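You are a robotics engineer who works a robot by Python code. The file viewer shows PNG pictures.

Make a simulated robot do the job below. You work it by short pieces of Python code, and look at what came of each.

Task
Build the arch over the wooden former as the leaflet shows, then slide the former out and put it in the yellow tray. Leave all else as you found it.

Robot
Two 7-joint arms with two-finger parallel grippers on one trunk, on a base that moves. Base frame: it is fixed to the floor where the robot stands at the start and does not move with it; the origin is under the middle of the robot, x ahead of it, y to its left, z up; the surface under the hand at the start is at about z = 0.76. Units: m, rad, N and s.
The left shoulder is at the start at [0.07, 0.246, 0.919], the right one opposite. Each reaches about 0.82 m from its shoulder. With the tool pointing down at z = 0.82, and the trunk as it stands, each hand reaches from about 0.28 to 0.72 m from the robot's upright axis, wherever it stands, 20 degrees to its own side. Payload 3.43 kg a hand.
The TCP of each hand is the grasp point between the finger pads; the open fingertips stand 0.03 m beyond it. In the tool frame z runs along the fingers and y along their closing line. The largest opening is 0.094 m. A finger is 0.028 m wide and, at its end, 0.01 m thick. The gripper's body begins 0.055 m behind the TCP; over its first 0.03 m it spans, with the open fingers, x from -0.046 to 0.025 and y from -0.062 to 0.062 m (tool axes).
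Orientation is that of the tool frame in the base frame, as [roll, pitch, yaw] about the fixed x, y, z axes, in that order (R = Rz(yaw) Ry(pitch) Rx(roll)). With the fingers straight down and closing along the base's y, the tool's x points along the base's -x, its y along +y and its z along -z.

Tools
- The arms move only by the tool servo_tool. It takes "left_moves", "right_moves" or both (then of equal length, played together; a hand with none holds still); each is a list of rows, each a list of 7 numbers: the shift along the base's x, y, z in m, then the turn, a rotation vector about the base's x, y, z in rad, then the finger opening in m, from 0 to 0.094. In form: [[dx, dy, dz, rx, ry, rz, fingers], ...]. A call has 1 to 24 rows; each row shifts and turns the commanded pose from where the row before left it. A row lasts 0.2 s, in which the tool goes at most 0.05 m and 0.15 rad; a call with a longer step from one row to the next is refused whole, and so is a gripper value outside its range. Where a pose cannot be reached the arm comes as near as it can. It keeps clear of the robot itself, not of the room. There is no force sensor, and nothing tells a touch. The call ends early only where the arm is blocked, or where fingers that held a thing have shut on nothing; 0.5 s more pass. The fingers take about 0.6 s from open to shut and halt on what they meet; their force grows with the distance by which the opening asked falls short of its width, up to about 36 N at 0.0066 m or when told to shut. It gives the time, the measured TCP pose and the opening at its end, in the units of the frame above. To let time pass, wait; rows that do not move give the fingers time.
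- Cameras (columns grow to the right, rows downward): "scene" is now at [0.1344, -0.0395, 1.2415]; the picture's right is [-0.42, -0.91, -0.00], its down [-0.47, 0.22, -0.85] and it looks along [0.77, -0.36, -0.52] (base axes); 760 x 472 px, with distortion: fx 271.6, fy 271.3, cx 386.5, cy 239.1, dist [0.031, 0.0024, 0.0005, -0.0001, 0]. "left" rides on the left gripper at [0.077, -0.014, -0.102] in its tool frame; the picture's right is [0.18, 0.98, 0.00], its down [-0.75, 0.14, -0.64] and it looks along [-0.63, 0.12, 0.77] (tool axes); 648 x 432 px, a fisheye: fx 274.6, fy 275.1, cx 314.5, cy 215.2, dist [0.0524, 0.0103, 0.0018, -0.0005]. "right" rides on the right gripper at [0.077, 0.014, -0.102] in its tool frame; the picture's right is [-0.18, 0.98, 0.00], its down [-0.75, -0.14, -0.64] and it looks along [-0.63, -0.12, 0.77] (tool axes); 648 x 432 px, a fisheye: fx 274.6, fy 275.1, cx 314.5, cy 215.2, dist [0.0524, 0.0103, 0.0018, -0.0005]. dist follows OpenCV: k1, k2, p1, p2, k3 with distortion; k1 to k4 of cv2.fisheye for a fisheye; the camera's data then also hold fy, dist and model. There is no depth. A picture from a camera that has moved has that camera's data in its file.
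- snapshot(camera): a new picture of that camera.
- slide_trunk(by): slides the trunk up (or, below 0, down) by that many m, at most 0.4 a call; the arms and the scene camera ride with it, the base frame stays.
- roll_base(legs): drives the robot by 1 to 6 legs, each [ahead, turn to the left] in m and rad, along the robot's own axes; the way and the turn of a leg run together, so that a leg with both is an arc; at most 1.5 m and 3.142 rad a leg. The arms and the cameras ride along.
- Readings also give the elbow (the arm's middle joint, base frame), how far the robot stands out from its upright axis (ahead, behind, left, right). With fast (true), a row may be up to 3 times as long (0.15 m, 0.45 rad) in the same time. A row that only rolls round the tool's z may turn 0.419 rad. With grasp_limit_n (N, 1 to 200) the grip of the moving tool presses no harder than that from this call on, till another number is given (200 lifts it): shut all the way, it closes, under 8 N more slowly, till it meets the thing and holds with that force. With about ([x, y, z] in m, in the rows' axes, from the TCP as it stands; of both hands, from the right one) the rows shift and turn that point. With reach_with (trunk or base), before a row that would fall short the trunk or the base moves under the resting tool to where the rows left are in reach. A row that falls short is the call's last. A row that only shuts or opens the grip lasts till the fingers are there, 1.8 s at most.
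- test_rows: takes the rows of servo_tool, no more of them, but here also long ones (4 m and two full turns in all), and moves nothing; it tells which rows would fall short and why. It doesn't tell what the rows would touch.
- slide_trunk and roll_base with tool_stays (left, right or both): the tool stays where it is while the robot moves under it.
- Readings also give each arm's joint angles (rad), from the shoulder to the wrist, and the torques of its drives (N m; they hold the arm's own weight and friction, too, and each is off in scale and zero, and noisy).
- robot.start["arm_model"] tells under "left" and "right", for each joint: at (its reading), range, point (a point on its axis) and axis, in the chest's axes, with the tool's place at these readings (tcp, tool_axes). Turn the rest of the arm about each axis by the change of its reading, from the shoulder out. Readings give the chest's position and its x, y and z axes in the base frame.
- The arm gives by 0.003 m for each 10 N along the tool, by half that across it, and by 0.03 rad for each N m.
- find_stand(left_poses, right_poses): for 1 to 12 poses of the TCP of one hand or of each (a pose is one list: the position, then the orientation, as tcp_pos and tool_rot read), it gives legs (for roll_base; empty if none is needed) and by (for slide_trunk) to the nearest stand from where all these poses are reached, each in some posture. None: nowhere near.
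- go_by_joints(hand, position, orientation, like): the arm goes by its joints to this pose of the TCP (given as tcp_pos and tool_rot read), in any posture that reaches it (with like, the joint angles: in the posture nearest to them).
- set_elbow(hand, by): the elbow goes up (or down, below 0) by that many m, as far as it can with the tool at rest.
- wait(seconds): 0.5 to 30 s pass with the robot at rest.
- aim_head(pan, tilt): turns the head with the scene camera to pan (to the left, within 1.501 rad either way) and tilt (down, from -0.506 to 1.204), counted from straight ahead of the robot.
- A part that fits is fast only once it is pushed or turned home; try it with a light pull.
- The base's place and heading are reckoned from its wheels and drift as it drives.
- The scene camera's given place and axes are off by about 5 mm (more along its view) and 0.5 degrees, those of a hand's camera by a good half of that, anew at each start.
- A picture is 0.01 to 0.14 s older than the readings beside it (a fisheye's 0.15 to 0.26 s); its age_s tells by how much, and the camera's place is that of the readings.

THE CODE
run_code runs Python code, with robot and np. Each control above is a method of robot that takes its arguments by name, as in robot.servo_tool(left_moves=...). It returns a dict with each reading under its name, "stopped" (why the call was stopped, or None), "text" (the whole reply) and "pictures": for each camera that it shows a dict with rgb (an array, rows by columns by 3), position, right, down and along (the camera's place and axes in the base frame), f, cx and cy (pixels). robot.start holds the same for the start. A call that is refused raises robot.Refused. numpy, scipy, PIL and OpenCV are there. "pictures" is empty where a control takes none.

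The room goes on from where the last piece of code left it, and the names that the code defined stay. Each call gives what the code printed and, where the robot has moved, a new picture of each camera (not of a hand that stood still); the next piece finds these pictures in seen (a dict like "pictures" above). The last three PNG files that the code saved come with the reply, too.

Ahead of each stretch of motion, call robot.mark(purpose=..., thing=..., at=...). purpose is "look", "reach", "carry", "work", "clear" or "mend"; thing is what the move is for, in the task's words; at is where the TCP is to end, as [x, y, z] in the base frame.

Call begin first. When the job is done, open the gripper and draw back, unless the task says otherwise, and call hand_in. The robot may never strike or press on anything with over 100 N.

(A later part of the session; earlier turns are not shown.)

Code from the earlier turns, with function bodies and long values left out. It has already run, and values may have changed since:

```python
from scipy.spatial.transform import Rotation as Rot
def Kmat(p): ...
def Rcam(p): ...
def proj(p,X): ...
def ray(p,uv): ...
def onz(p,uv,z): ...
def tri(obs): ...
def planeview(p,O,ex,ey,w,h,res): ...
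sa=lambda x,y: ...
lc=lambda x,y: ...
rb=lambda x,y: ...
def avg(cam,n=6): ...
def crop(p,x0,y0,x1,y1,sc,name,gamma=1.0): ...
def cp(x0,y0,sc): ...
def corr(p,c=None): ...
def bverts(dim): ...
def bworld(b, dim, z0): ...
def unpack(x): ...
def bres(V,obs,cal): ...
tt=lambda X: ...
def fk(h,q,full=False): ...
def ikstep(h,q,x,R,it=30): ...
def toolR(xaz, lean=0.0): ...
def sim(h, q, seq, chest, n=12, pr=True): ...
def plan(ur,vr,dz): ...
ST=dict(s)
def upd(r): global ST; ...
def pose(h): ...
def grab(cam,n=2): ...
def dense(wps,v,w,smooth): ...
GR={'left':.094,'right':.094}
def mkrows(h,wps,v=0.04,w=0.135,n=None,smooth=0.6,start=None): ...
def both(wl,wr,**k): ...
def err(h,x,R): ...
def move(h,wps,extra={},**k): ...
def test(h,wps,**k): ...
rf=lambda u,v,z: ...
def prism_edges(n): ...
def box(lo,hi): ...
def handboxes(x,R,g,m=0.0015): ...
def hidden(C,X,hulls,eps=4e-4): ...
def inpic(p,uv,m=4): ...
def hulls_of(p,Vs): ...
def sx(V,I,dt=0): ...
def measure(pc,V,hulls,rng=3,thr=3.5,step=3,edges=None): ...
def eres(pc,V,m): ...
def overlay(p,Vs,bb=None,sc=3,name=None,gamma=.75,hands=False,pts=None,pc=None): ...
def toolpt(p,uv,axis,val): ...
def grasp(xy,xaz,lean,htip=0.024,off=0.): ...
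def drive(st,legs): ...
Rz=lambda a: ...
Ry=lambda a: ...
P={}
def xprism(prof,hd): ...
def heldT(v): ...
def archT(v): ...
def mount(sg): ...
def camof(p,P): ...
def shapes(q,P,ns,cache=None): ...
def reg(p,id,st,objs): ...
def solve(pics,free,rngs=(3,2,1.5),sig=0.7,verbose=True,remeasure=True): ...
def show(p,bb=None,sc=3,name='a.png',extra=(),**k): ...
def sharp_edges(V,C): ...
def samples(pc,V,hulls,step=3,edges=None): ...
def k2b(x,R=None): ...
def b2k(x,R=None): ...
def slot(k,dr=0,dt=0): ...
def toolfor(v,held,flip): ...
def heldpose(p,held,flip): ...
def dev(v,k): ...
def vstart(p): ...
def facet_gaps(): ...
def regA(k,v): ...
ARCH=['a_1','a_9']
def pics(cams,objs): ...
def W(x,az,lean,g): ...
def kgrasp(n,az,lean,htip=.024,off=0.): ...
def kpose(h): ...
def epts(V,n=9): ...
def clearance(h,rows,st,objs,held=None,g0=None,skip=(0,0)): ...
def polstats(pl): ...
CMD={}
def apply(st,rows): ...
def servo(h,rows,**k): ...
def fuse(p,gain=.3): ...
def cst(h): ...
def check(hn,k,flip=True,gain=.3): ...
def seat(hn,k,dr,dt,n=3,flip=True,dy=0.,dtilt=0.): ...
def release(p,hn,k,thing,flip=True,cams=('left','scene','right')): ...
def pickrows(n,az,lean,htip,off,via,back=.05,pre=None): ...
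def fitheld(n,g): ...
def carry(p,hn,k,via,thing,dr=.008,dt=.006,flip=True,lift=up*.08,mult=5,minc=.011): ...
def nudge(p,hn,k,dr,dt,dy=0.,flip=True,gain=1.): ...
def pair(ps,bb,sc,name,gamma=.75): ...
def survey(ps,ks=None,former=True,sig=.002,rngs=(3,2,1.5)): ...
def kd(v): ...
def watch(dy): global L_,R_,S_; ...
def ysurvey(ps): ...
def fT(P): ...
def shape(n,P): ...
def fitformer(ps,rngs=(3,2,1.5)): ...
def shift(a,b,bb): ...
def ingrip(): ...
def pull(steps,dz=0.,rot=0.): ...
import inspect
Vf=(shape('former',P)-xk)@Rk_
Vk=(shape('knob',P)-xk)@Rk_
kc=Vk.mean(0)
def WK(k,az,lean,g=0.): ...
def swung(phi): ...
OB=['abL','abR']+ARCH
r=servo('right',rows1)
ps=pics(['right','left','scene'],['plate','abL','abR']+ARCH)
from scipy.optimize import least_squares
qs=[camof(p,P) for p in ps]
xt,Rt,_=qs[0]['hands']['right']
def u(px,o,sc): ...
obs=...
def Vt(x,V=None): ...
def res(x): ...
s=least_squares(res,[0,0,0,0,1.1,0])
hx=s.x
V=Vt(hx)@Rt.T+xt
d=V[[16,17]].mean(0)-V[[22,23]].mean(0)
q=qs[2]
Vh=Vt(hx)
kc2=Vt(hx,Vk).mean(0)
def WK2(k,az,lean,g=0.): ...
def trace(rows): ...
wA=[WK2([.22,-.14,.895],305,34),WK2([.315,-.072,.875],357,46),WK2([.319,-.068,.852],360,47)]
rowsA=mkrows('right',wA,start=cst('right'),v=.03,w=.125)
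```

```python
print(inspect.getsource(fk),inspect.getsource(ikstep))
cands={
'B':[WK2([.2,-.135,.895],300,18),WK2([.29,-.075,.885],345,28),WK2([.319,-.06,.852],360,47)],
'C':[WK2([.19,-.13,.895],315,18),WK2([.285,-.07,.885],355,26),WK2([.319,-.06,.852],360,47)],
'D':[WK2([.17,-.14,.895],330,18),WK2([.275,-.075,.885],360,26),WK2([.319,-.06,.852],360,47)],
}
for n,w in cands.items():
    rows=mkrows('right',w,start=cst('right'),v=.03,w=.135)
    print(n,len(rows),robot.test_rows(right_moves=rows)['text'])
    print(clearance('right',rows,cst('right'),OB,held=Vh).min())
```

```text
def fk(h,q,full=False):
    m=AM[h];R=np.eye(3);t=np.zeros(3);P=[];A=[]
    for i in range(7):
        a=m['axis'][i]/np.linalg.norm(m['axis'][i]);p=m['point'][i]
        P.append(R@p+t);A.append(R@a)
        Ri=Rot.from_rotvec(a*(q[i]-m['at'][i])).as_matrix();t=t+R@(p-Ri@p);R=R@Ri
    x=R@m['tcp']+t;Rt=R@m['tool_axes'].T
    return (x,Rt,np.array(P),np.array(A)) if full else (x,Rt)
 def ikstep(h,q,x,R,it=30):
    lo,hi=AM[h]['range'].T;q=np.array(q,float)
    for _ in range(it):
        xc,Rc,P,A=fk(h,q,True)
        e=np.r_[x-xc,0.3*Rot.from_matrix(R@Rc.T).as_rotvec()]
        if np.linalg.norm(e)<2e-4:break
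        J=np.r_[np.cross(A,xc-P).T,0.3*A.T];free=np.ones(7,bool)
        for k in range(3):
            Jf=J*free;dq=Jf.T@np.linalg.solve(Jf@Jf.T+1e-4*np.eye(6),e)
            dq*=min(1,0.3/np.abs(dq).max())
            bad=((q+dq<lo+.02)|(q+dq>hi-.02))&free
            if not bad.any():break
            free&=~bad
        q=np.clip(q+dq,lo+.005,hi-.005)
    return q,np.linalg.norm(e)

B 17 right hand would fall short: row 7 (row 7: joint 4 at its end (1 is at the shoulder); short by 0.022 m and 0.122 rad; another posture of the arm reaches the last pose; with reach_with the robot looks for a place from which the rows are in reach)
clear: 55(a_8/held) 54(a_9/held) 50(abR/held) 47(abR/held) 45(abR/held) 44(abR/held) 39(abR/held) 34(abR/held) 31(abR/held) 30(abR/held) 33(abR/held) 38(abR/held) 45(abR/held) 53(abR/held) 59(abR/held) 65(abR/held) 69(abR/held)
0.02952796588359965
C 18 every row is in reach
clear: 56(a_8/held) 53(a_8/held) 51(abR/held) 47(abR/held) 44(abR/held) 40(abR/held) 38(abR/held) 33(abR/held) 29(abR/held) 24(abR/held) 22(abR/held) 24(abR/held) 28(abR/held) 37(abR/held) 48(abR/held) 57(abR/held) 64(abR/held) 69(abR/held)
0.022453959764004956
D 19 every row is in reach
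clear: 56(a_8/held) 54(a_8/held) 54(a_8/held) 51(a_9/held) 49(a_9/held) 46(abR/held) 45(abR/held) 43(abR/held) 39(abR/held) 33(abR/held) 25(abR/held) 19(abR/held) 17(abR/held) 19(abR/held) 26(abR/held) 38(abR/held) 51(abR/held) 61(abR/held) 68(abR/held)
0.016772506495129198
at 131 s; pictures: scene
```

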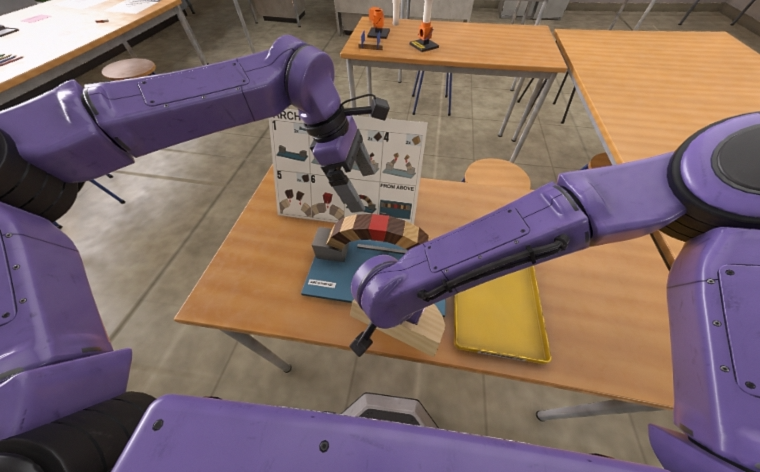

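```python
print([k for k in ST])
cp=np.array(ST['chest position']);ca=np.array(ST['chest axes'])
def jsim(rows):
    q=np.array(ST['right_joint angles']);x_,R_=CMD['right'];Q=[]
    for row in rows:
        x_,R_=apply((x_,R_),[row]);q,e=ikstep('right',q,ca@(x_-cp),ca@R_);Q.append([*q,e])
    return np.array(Q)
cands={
'C':cands['C'],
'E':[WK2([.19,-.155,.89],322,18),WK2([.285,-.10,.882],356,28),WK2([.319,-.064,.852],360,47)],
'F':[WK2([.17,-.16,.89],325,20),WK2([.28,-.11,.882],360,30),WK2([.319,-.064,.852],360,47)],
}
for n,w in cands.items():
    rows=mkrows('right',w,start=cst('right'),v=.03,w=.135)
    print(n,len(rows),robot.test_rows(right_moves=rows)['text'])
    print(clearance('right',rows,cst('right'),OB,held=Vh).min())
    Q=jsim(rows);print(np.round(Q[:,3],2),np.round(Q[-1],2))
trace(rows)
```

```text
['stopped', 'text', 'time', 'left_tcp_pos', 'left_tool_rot', 'left_finger_gap', 'left_joint angles', 'left_joint torques', 'left_elbow', 'right_tcp_pos', 'right_tool_rot', 'right_finger_gap', 'right_joint angles', 'right_joint torques', 'right_elbow', 'trunk travel left (down, up)', 'robot x, y, heading', 'stands out', 'chest position', 'chest axes', 'head pan, tilt', 'pictures', 'arm_model', "left joints allow a turn about the tool's z of", "right joints allow a turn about the tool's z of", 'cut short']
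C 18 every row is in reach
clear: 56(a_8/held) 53(a_8/held) 51(abR/held) 47(abR/held) 44(abR/held) 40(abR/held) 38(abR/held) 33(abR/held) 29(abR/held) 24(abR/held) 22(abR/held) 24(abR/held) 28(abR/held) 37(abR/held) 48(abR/held) 57(abR/held) 64(abR/held) 69(abR/held)
0.022453959764004956
[2.22 2.28 2.34 2.39 2.43 2.46 2.48 2.48 2.48 2.45 2.4  2.33 2.26 2.17 2.1  2.01 1.93 1.89] [ 1.58  1.42  1.19  1.89 -0.5  -1.11 -1.18  0.  ]
E 18 right hand would fall short: row 8, 9 (row 8: joint 4 at its end (1 is at the shoulder); short by 0.015 m and 0.122 rad; another posture of the arm reaches the last pose; with reach_with the robot looks for a place from which the rows are in reach)
clear: 57(a_8/held) 56(a_8/held) 56(a_8/held) 56(abR/held) 55(abR/held) 53(abR/held) 53(abR/held) 53(abR/held) 52(abR/held) 45(abR/held) 39(abR/held) 36(abR/held) 36(abR/held) 41(abR/held) 47(abR/held) 55(abR/held) 63(abR/held) 69(abR/held)
0.03619603652853552
[2.22 2.29 2.35 2.4  2.45 2.49 2.49 2.49 2.49 2.49 2.49 2.46 2.38 2.3  2.19 2.08 1.96 1.9 ] [ 1.82  1.42  0.92  1.9  -0.47 -1.08 -1.22  0.  ]
F 18 right hand would fall short: row 8, 9, 10 (row 8: joint 4 at its end (1 is at the shoulder); short by 0.011 m and 0.105 rad; another posture of the arm reaches the last pose; with reach_with the robot looks for a place from which the rows are in reach)
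clear: 57(a_8/held) 56(a_8/held) 57(a_8/held) 57(a_9/held) 57(a_9/held) 56(abR/held) 55(a_9/held) 55(abR/held) 54(abR/held) 48(abR/held) 37(abR/held) 33(abR/held) 33(abR/held) 36(abR/held) 42(abR/held) 50(abR/held) 61(abR/held) 68(abR/held)
0.03264576253710483
[2.22 2.28 2.34 2.39 2.44 2.48 2.48 2.48 2.48 2.48 2.48 2.48 2.41 2.32 2.21 2.09 1.97 1.9 ] [ 1.85  1.41  0.89  1.9  -0.46 -1.08 -1.23  0.  ]
[ 0.081 -0.157  0.883] former [-0.025 -0.243  0.792] [ 0.173 -0.098  0.883] cam zmin 0.948
[ 0.091 -0.156  0.884] former [-0.009 -0.231  0.793] [ 0.185 -0.098  0.884] cam zmin 0.949
[ 0.101 -0.155  0.884] former [ 0.007 -0.226  0.794] [ 0.198 -0.098  0.885] cam zmin 0.95
[ 0.11  -0.155  0.885] former [ 0.018 -0.237  0.794] [ 0.215 -0.096  0.885] cam zmin 0.95
[ 0.12  -0.155  0.886] former [ 0.031 -0.247  0.795] [ 0.23  -0.095  0.886] cam zmin 0.951
[ 0.13  -0.156  0.887] former [ 0.046 -0.256  0.796] [ 0.244 -0.093  0.887] cam zmin 0.952
[ 0.139 -0.157  0.888] former [ 0.06  -0.263  0.797] [ 0.255 -0.09   0.888] cam zmin 0.953
[ 0.149 -0.158  0.888] former [ 0.075 -0.269  0.798] [ 0.265 -0.087  0.889] cam zmin 0.954
[ 0.16  -0.159  0.889] former [ 0.09  -0.273  0.798] [ 0.273 -0.084  0.889] cam zmin 0.954
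[ 0.173 -0.157  0.889] former [ 0.106 -0.272  0.799] [ 0.281 -0.078  0.889] cam zmin 0.953
[ 0.193 -0.149  0.888] former [ 0.128 -0.262  0.799] [ 0.294 -0.066  0.886] cam zmin 0.948
[ 0.215 -0.139  0.887] former [ 0.151 -0.249  0.799] [ 0.307 -0.05   0.882] cam zmin 0.94
[ 0.239 -0.128  0.885] former [ 0.174 -0.233  0.799] [ 0.319 -0.036  0.879] cam zmin 0.933
[ 0.262 -0.117  0.883] former [ 0.196 -0.216  0.799] [ 0.33  -0.023  0.875] cam zmin 0.925
[ 0.283 -0.104  0.877] former [ 0.215 -0.199  0.797] [ 0.341 -0.009  0.867] cam zmin 0.909
[ 0.3   -0.087  0.867] former [ 0.228 -0.18   0.793] [0.351 0.009 0.852] cam zmin 0.88
[ 0.312 -0.072  0.857] former [ 0.238 -0.165  0.79 ] [0.359 0.024 0.838] cam zmin 0.855
[ 0.319 -0.064  0.852] former [ 0.243 -0.158  0.787] [0.362 0.032 0.831] cam zmin 0.842
at 131 s; pictures: scene
```

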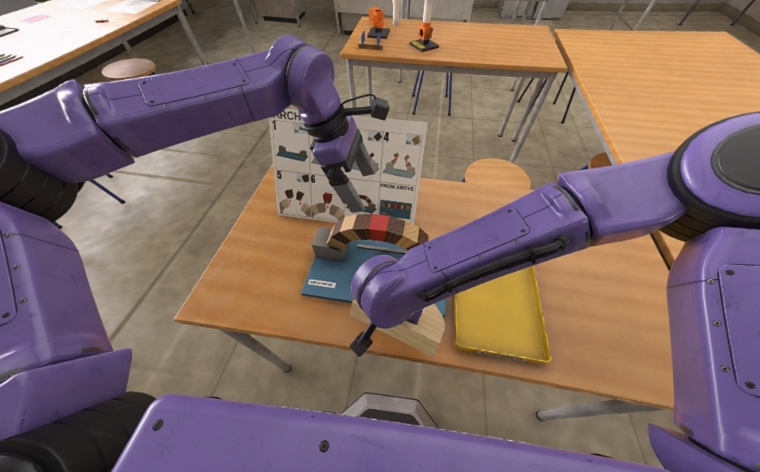

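```python
_,_,Pj,_=fk('right',ST['right_joint angles'],True)
def wdist(q): 
    Pj=fk('right',q,True)[2];return np.linalg.norm(Pj[5]-Pj[1])
q=np.array(ST['right_joint angles']);print([ (j,round(wdist(np.r_[q[:3],j,q[4:]]),3)) for j in (2.19,2.3,2.4,2.45,2.513)])
sh=cp+ca.T@Pj[1]
def wd(rows):
    x_,R_=CMD['right'];o=[]
    for row in rows:
        x_,R_=apply((x_,R_),[row]);o.append(np.linalg.norm(x_-R_[:,2]*.19-sh))
    return np.array(o)
import io,contextlib
cands={
'C':cands['C'],
'G':[WK2([.15,-.145,.892],332,16),WK2([.275,-.108,.886],360,24),WK2([.319,-.064,.852],360,47)],
'H':[WK2([.16,-.145,.895],325,12),WK2([.28,-.103,.888],360,22),WK2([.319,-.064,.852],360,47)],
'I':[WK2([.17,-.14,.893],325,15),WK2([.285,-.098,.886],360,24),WK2([.319,-.064,.852],360,47)],
}
for n,w in cands.items():
    rows=mkrows('right',w,start=cst('right'),v=.03,w=.135)
    with contextlib.redirect_stdout(io.StringIO()): c=clearance('right',rows,cst('right'),OB,held=Vh).min()
    print(n,len(rows),robot.test_rows(right_moves=rows)['text'],'clear',round(c,3),'wrist',wd(rows).min().round(3),np.round(jsim(rows)[:,3].max(),2))
```

```text
[(2.19, np.float64(0.341)), (2.3, np.float64(0.312)), (2.4, np.float64(0.284)), (2.45, np.float64(0.271)), (2.513, np.float64(0.253))]
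C 18 every row is in reach clear 0.022 wrist 0.261 2.48
G 20 every row is in reach clear 0.022 wrist 0.277 2.43
H 19 every row is in reach clear 0.026 wrist 0.281 2.41
I 19 every row is in reach clear 0.025 wrist 0.273 2.44
at 131 s; pictures: scene
```

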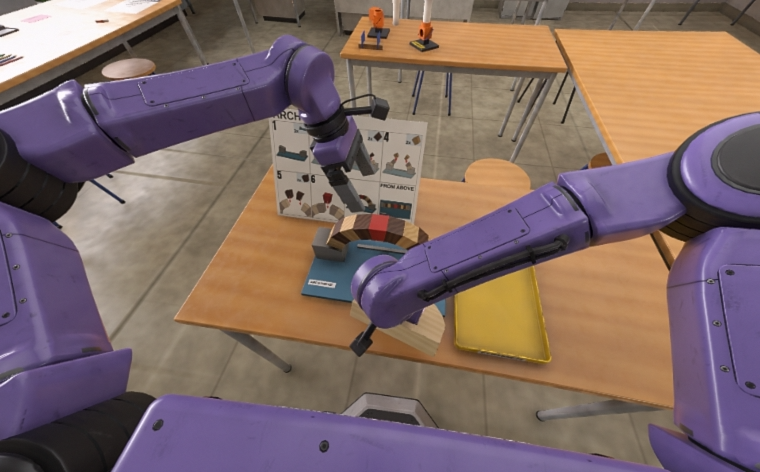

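```python
w=[WK2([.165,-.146,.896],325,14),WK2([.285,-.103,.889],360,23),WK2([.319,-.066,.855],360,46)]
rows=mkrows('right',w,start=cst('right'),v=.028,w=.125)
t=robot.test_rows(right_moves=rows)['text'];print(len(rows),t,jsim(rows)[:,3].max())
cm=[]
for dphi in (0,-15,-30):
    x=hx.copy();x[4]+=np.radians(dphi)
    with contextlib.redirect_stdout(io.StringIO()): cm.append(clearance('right',rows,cst('right'),OB,held=Vt(x)).min())
print(cm);trace(rows)
assert 'every row' in t and min(cm)>.018
robot.mark(purpose='carry',thing='wooden former',at=[float(v) for v in WK2([.319,-.066,.83],360,46)[0]])
r=servo('right',rows)
print(r['stopped'],ST['right_finger_gap'],ST['right_joint angles'],kpose('right')[0])
```

```text
20 every row is in reach 2.441772646177401
[np.float64(0.027843087636413067), np.float64(0.021637078134942176), np.float64(0.017201537171600428)]
[ 0.081 -0.156  0.883] former [-0.026 -0.243  0.792] [ 0.172 -0.097  0.884] cam zmin 0.949
[ 0.089 -0.154  0.884] former [-0.011 -0.231  0.793] [ 0.183 -0.096  0.886] cam zmin 0.951
[ 0.097 -0.152  0.886] former [ 0.004 -0.221  0.794] [ 0.194 -0.096  0.888] cam zmin 0.954
[ 0.106 -0.151  0.887] former [ 0.013 -0.231  0.795] [ 0.209 -0.094  0.89 ] cam zmin 0.957
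[ 0.114 -0.15   0.888] former [ 0.025 -0.239  0.796] [ 0.224 -0.092  0.892] cam zmin 0.96
[ 0.122 -0.148  0.89 ] former [ 0.037 -0.247  0.797] [ 0.236 -0.089  0.894] cam zmin 0.963
[ 0.131 -0.148  0.891] former [ 0.051 -0.253  0.798] [ 0.248 -0.086  0.896] cam zmin 0.965
[ 0.14  -0.147  0.892] former [ 0.064 -0.258  0.799] [ 0.257 -0.081  0.897] cam zmin 0.968
[ 0.148 -0.147  0.894] former [ 0.078 -0.261  0.8  ] [ 0.265 -0.078  0.899] cam zmin 0.971
[ 0.158 -0.146  0.895] former [ 0.092 -0.263  0.801] [ 0.272 -0.072  0.9  ] cam zmin 0.974
[ 0.171 -0.143  0.895] former [ 0.109 -0.26   0.801] [ 0.281 -0.065  0.9  ] cam zmin 0.974
[ 0.192 -0.136  0.894] former [ 0.133 -0.251  0.801] [ 0.296 -0.053  0.897] cam zmin 0.969
[ 0.215 -0.127  0.893] former [ 0.156 -0.239  0.801] [ 0.311 -0.039  0.894] cam zmin 0.963
[ 0.239 -0.119  0.892] former [ 0.18  -0.225  0.801] [ 0.325 -0.027  0.891] cam zmin 0.957
[ 0.262 -0.111  0.89 ] former [ 0.203 -0.211  0.8  ] [ 0.337 -0.017  0.888] cam zmin 0.951
[ 0.283 -0.102  0.886] former [ 0.221 -0.197  0.799] [ 0.347 -0.007  0.883] cam zmin 0.939
[ 0.296 -0.091  0.878] former [ 0.229 -0.185  0.795] [0.355 0.005 0.869] cam zmin 0.914
[ 0.306 -0.08   0.867] former [ 0.235 -0.174  0.792] [0.359 0.016 0.853] cam zmin 0.884
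[ 0.315 -0.071  0.859] former [ 0.24  -0.164  0.791] [0.362 0.025 0.841] cam zmin 0.86
[ 0.319 -0.066  0.855] former [ 0.243 -0.16   0.79 ] [0.363 0.03  0.834] cam zmin 0.848
Traceback (most recent call last):
  File "code77", line 10, in <module>
    assert 'every row' in t and min(cm)>.018
           ^^^^^^^^^^^^^^^^^^^^^^^^^^^^^^^^^
AssertionError
at 131 s; pictures: scene
```

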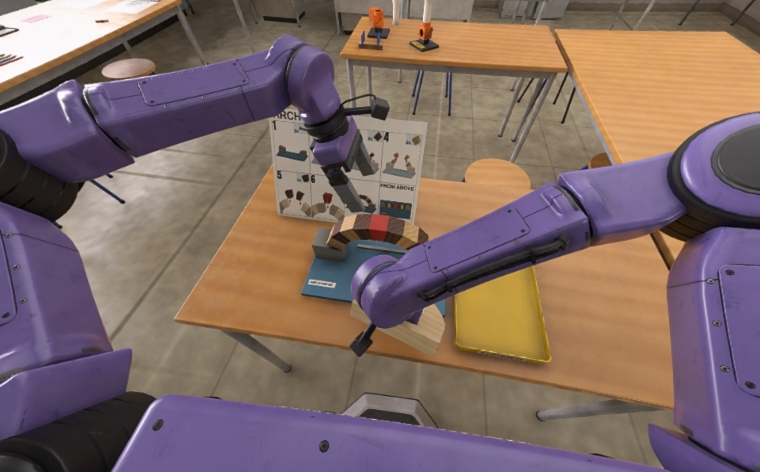

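```python
w=[WK2([.165,-.148,.896],325,13.5),WK2([.285,-.109,.889],360,23),WK2([.319,-.066,.855],360,46)]
rows=mkrows('right',w,start=cst('right'),v=.028,w=.125)
t=robot.test_rows(right_moves=rows)['text'];print(len(rows),t,jsim(rows)[:,3].max())
cm=[]
for dphi in (0,-15,-30):
    x=hx.copy();x[4]+=np.radians(dphi)
    with contextlib.redirect_stdout(io.StringIO()): cm.append(clearance('right',rows,cst('right'),OB,held=Vt(x)).min())
print(cm)
assert 'every row' in t and min(cm)>.018
robot.mark(purpose='carry',thing='wooden former',at=[float(v) for v in WK2([.319,-.066,.83],360,46)[0]])
r=servo('right',rows)
print(r['stopped'],ST['right_finger_gap'],ST['right_joint angles'],kpose('right')[0])
```

```text
20 every row is in reach 2.44394651484987
[np.float64(0.030353701888298362), np.float64(0.02417758275751411), np.float64(0.020098294775398234)]
None 0.0269 [1.588, 1.449, 1.197, 1.927, -0.546, -1.119, -1.134] [ 0.3408 -0.0662  0.8633]
at 136 s; pictures: scene, right
```

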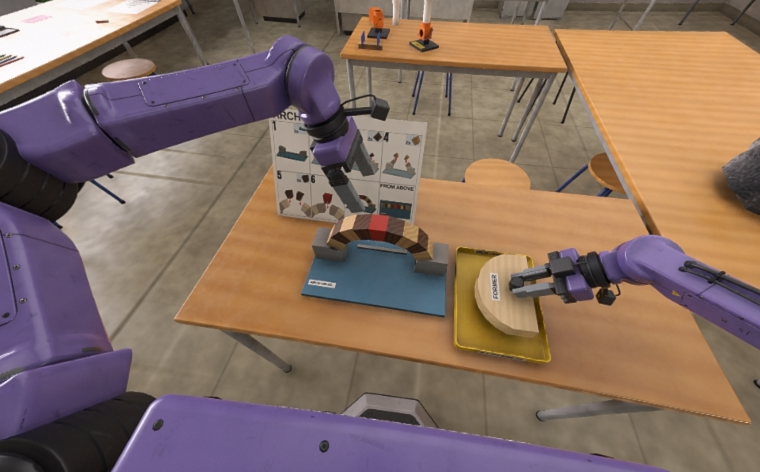

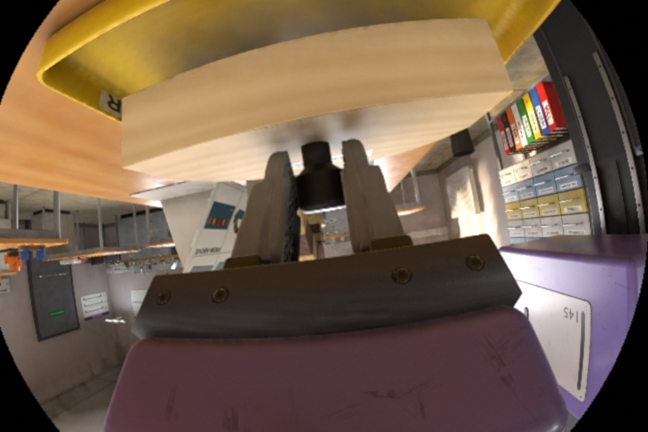

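```python
ps=pics(['scene'],['plate','abL','abR']+ARCH)+pics(['right'],[])
qs=[camof(p,P) for p in ps]
xt,Rt=kpose('right');V=Vh@Rt.T+xt
print(np.round(V[[16,17,22,23]],4))
rim=np.array([[.201,-.205,.783],[.405,-.205,.783],[.405,.069,.783],[.201,.069,.783]])
overlay(qs[0],[V],(420,220,640,380),5,'/tmp/a.png',pc=qs[0],pts=np.r_[rim,rim*[1,1,0]+[0,0,.7615]])
overlay(qs[1],[V],(20,0,600,220),2,'/tmp/b.png',pc=qs[1],pts=np.r_[rim,rim*[1,1,0]+[0,0,.7615]])
crop(ps[1],20,0,180,140,7,'/tmp/c.png',.7)
```

```text
[[ 0.2441 -0.0798  0.7888]
 [ 0.244  -0.0522  0.7893]
 [ 0.3622  0.0289  0.7934]
 [ 0.363  -0.1598  0.7899]]
at 136 s; pictures: a.png, b.png, c.png
```

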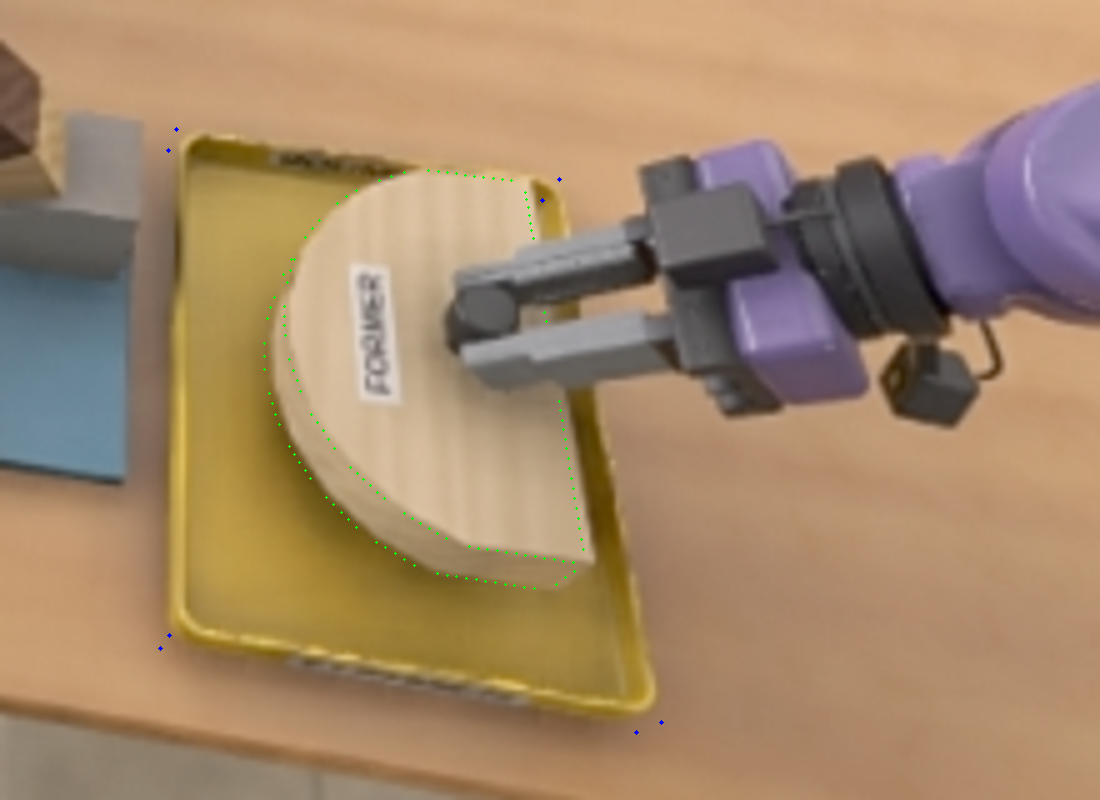

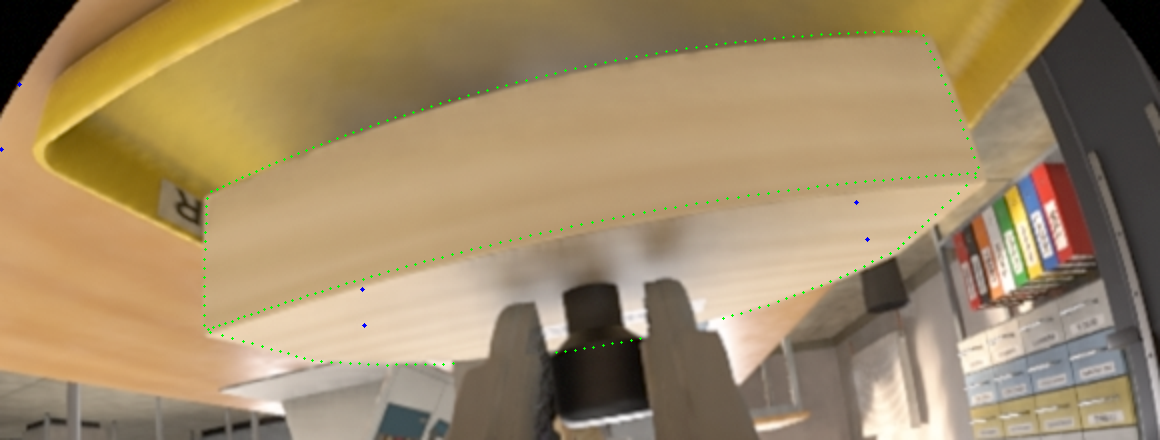

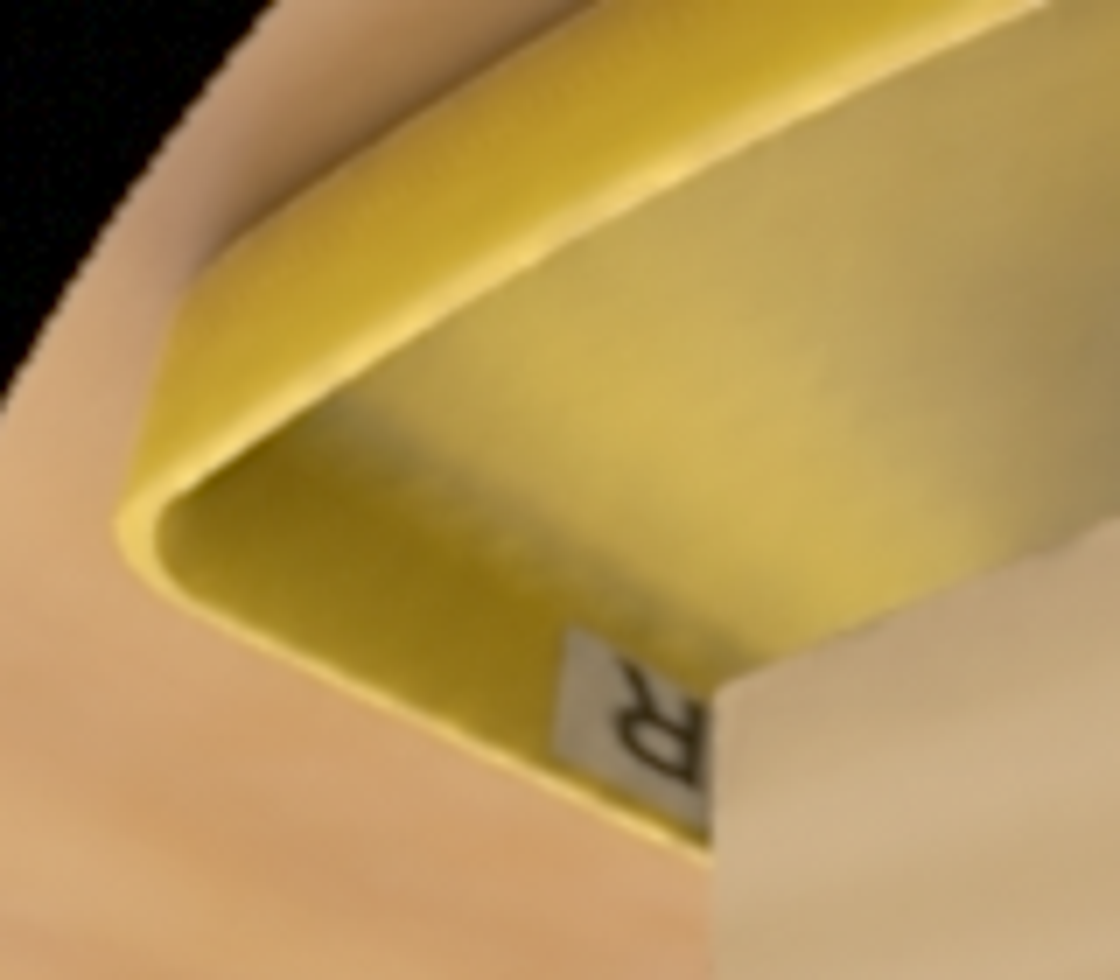

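```python
tgt=WK2([.318,-.067,.829],360,46.8)
rows=mkrows('right',[tgt],start=cst('right'),n=4)
robot.mark(purpose='carry',thing='wooden former',at=[float(v) for v in tgt[0]])
t0=ST['right_joint torques']
r=servo('right',rows)
print(r['stopped'],ST['right_finger_gap'],t0,ST['right_joint torques'],kpose('right')[0],b2k(*CMD['right'])[0])
xt,Rt=kpose('right');V=Vh@Rt.T+xt;print(np.round(V[[16,17,22,23]],4))
p=pics(['right'],[])[0];q=camof(p,P)
overlay(q,[V],(20,0,600,220),2,'/tmp/b.png',pc=q);
```

```text
None 0.0269 [10.17, -1.22, 8.53, 0.25, 0.89, 0.6, 0.1] [9.18, -0.94, 7.85, -0.1, 0.75, 0.3, -0.06] [ 0.3417 -0.068   0.8378] [ 0.3404 -0.0664  0.8381]
[[ 0.2433 -0.0824  0.7657]
 [ 0.2429 -0.0548  0.7662]
 [ 0.3606  0.0272  0.7673]
 [ 0.3628 -0.1615  0.7639]]
at 137 s; pictures: scene, right, b.png
```

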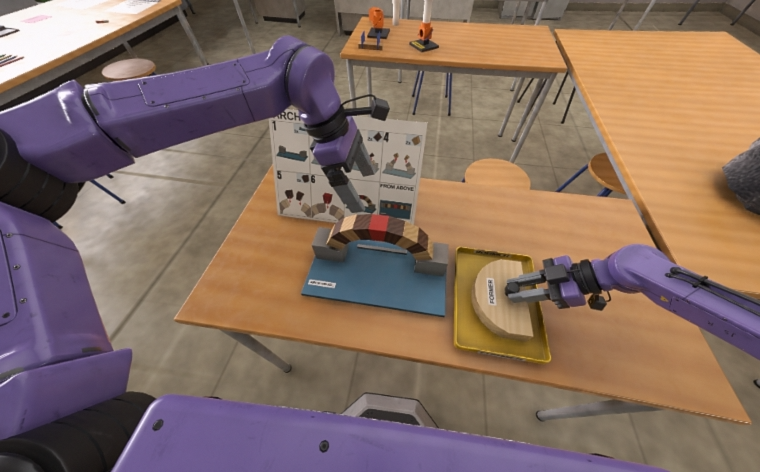

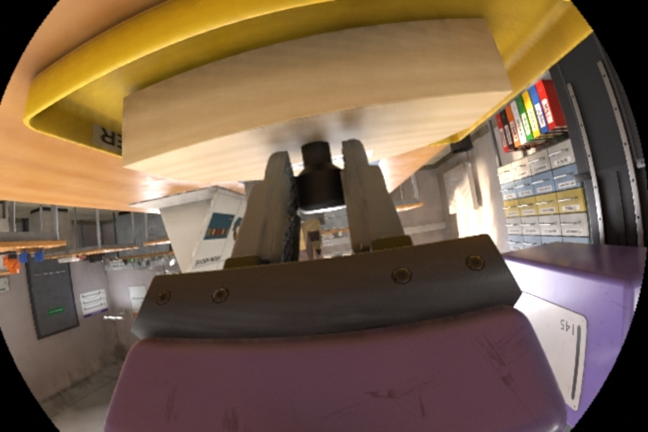

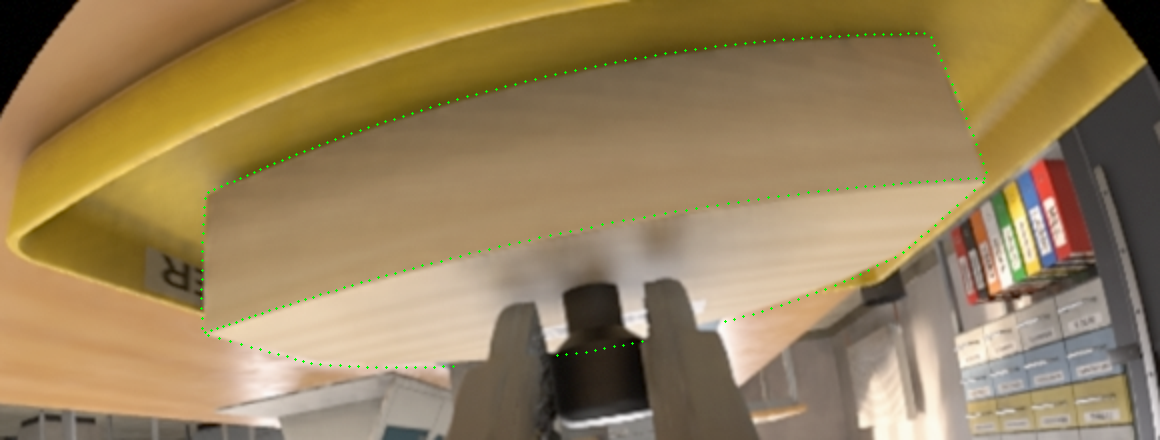

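```python
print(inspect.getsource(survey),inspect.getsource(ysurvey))
ps=pics(['left','scene'],['plate','abL','abR']+ARCH)
ysurvey(ps)
survey(ps)
crop(ps[1],290,190,470,325,7,'/tmp/a.png',.85)
crop(ps[0],240,0,400,260,4,'/tmp/b.png',.85)
```

```text
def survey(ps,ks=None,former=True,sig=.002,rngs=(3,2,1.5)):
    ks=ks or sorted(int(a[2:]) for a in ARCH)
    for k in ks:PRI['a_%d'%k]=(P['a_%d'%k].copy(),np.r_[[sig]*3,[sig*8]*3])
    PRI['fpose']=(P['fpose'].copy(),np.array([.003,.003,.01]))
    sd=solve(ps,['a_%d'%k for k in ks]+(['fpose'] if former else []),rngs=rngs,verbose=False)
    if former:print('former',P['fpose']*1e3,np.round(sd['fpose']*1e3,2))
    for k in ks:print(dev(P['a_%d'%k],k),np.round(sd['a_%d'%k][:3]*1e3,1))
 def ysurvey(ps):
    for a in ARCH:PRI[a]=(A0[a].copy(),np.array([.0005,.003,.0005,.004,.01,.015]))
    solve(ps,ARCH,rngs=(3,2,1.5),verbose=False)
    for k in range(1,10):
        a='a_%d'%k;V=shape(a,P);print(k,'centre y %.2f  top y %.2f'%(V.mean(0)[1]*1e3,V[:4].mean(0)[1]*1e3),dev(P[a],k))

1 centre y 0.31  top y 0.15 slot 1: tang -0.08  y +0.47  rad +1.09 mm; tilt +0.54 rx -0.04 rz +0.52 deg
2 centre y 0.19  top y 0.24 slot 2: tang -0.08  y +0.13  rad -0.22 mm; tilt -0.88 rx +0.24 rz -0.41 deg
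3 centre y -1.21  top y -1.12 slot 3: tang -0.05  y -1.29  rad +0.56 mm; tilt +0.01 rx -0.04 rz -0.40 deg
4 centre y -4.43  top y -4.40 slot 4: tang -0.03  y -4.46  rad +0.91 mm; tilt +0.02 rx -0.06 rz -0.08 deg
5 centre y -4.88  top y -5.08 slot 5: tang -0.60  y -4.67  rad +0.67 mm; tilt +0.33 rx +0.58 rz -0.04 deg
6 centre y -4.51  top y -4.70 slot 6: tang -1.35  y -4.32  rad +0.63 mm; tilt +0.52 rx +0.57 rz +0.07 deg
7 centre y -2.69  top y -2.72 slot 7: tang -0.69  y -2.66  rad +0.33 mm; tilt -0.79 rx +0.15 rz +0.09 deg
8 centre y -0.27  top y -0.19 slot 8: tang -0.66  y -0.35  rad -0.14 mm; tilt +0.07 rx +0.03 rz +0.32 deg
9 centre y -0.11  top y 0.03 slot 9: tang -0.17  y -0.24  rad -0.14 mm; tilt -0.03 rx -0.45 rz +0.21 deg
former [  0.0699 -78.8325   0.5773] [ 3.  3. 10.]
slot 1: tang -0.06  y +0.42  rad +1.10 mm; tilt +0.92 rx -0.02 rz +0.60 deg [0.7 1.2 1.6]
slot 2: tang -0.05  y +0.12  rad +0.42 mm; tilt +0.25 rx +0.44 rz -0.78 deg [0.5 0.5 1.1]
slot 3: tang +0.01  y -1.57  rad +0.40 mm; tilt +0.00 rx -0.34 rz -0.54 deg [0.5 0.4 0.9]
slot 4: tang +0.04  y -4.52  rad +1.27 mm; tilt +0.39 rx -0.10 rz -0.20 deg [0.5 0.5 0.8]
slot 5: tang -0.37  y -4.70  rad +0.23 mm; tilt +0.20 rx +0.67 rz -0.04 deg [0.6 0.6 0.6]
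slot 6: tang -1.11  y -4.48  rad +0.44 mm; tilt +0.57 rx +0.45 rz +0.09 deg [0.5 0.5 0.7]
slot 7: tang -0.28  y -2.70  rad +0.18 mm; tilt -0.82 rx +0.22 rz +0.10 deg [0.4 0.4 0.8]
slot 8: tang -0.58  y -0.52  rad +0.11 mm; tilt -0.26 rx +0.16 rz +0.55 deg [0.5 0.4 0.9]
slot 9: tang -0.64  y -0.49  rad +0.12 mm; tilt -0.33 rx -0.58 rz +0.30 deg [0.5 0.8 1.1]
at 137 s; pictures: a.png, b.png
```

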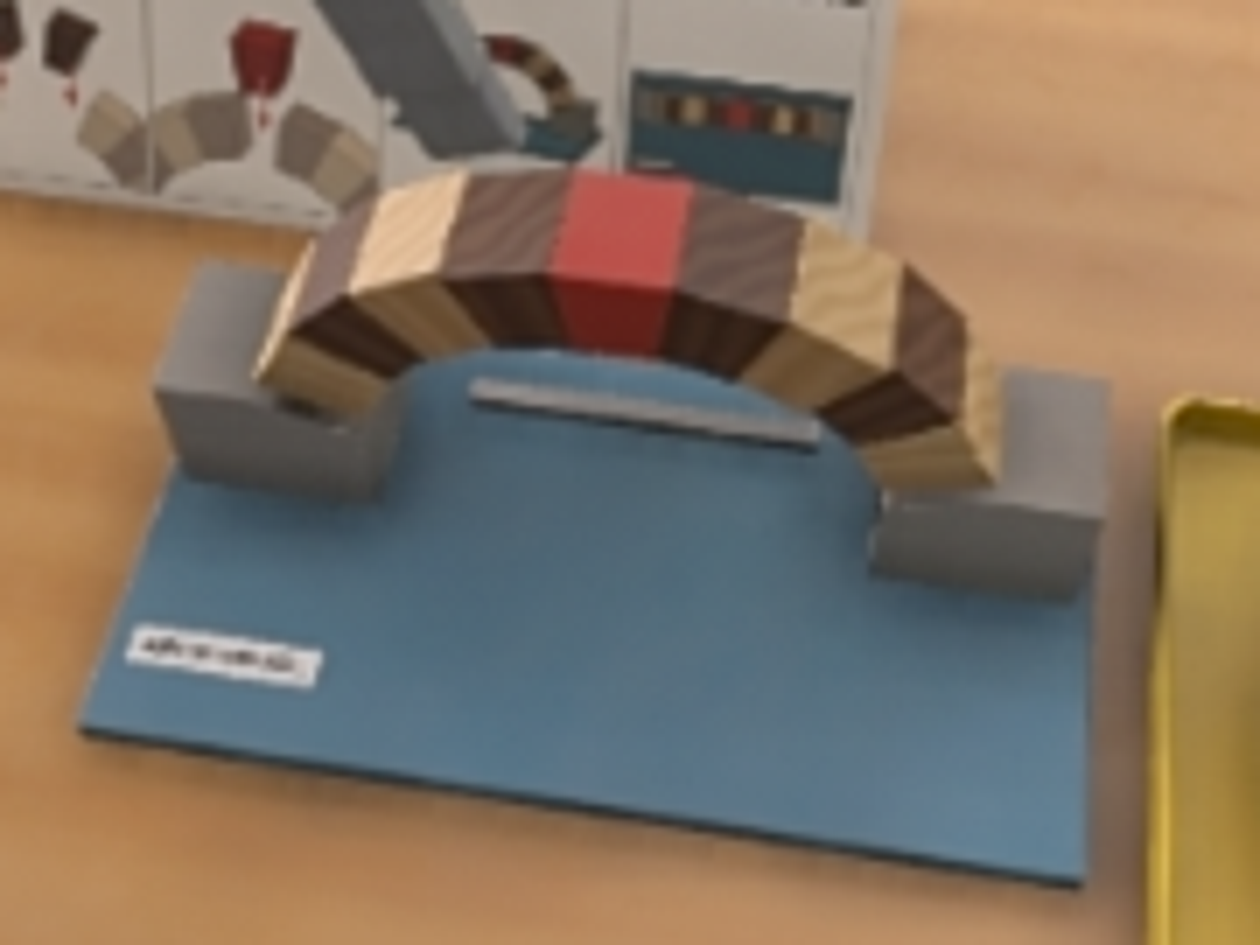

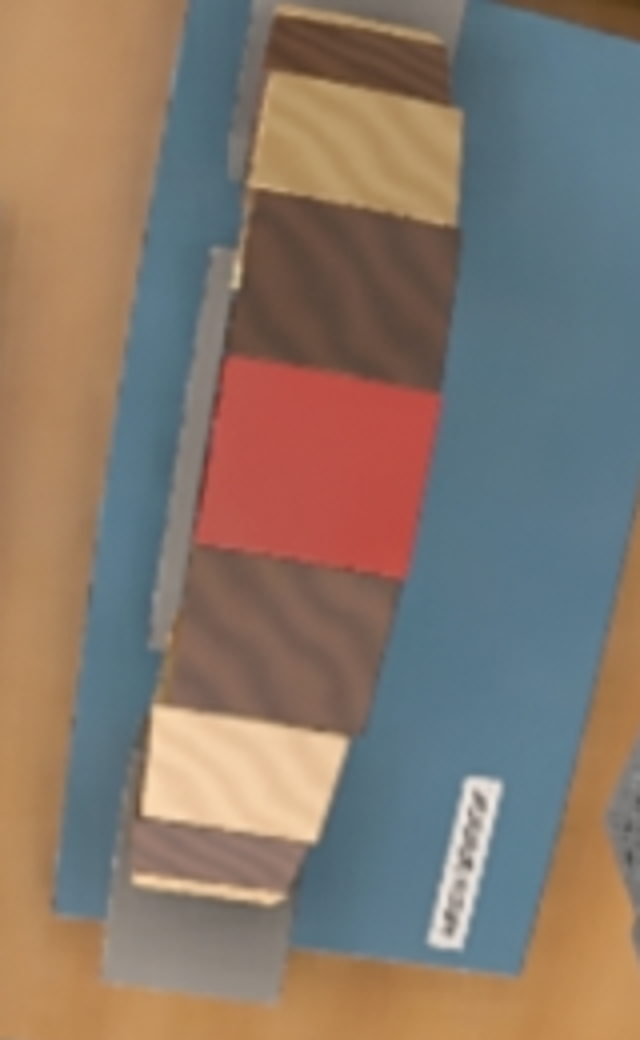

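```python
wr=[W([.355,-.068,.885],360,45,.075),W([.39,-.09,.98],360,38,.094)]
rr=[[0,0,0,0,0,0,.055]]+mkrows('right',wr,start=(*CMD['right'],.055),n=6)
wl=[W([-.17,-.07,1.06],0,-25,.094)]
rl=[[0,0,0,0,0,0,.094]]+mkrows('left',wl,start=cst('left'),n=6)
t=robot.test_rows(left_moves=rl,right_moves=rr)['text'];print(t)
c=clearance('left',rl,cst('left'),OB)
assert 'every row' in t and c.min()>.02
robot.mark(purpose='clear',thing='wooden former',at=[float(v) for v in wr[-1][0]])
r=upd(robot.servo_tool(left_moves=rl,right_moves=rr))
for h,rows in (('left',rl),('right',rr)): CMD[h]=apply(CMD[h],rows);GR[h]=rows[-1][6]
print(r['stopped'],ST['right_finger_gap'],kpose('right')[0],kpose('left')[0])
ps=pics(['scene','left','right'],['plate','abL','abR']+ARCH)
crop(ps[0],250,90,600,380,4,'/tmp/a.png',.85)
```

```text
every row is in reach
clear: 66(a_6/f) 68(a_6/f) 77(a_6/f) 80(a_2/f) 89(a_5/f) 98(a_5/f) 104(a_5/f)
None 0.092 [ 0.3904 -0.0909  0.9803] [-0.1705 -0.0706  1.0586]
at 139 s; pictures: scene, right, left, a.png
```

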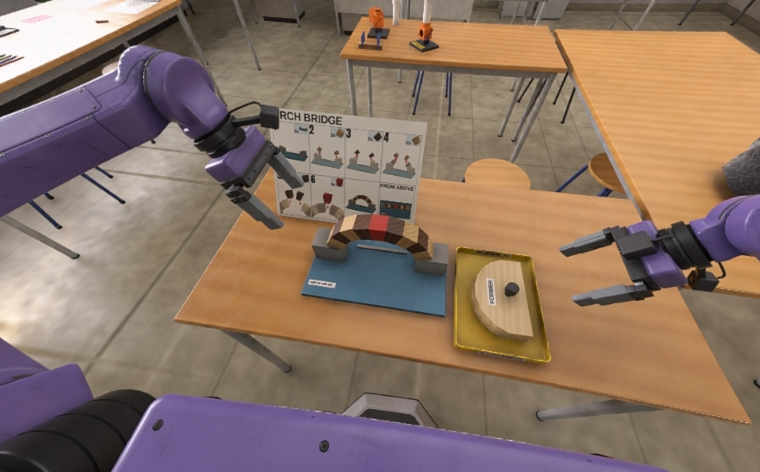

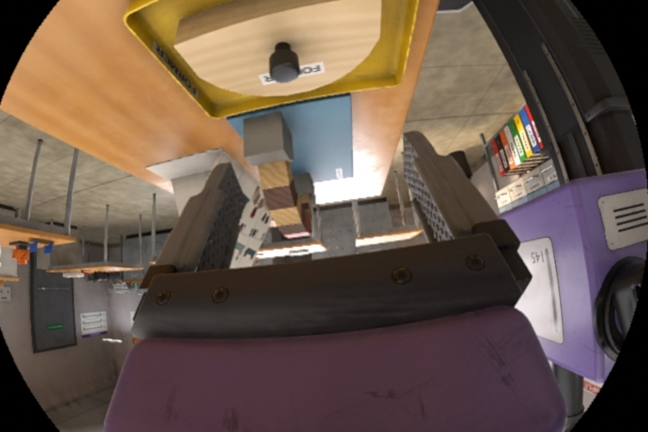

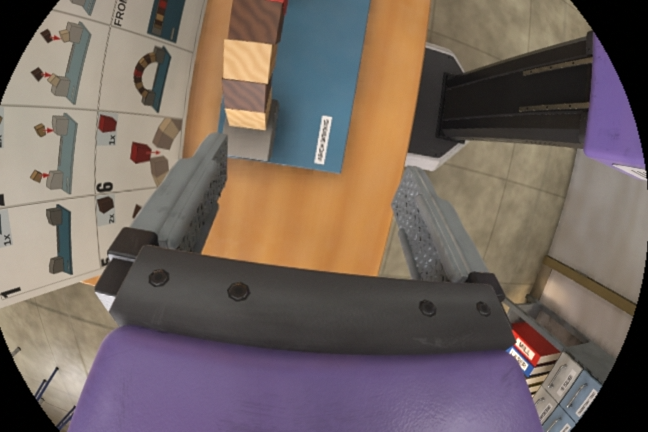

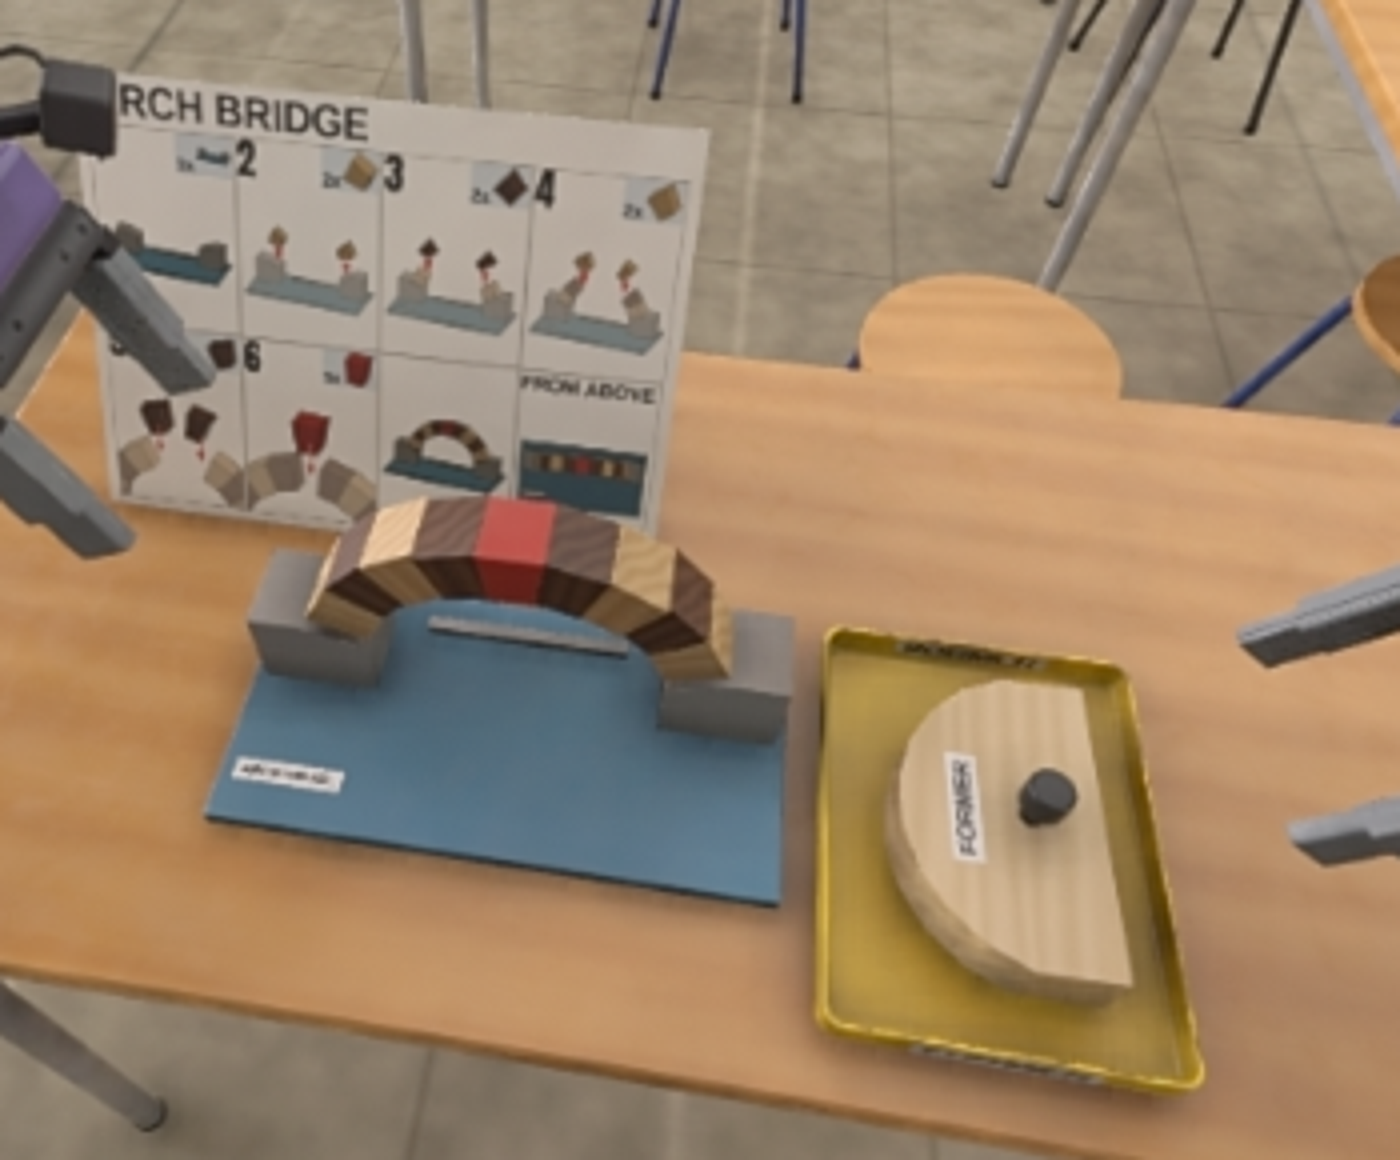

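Request:
hand_in()

```text
Handed in.
```

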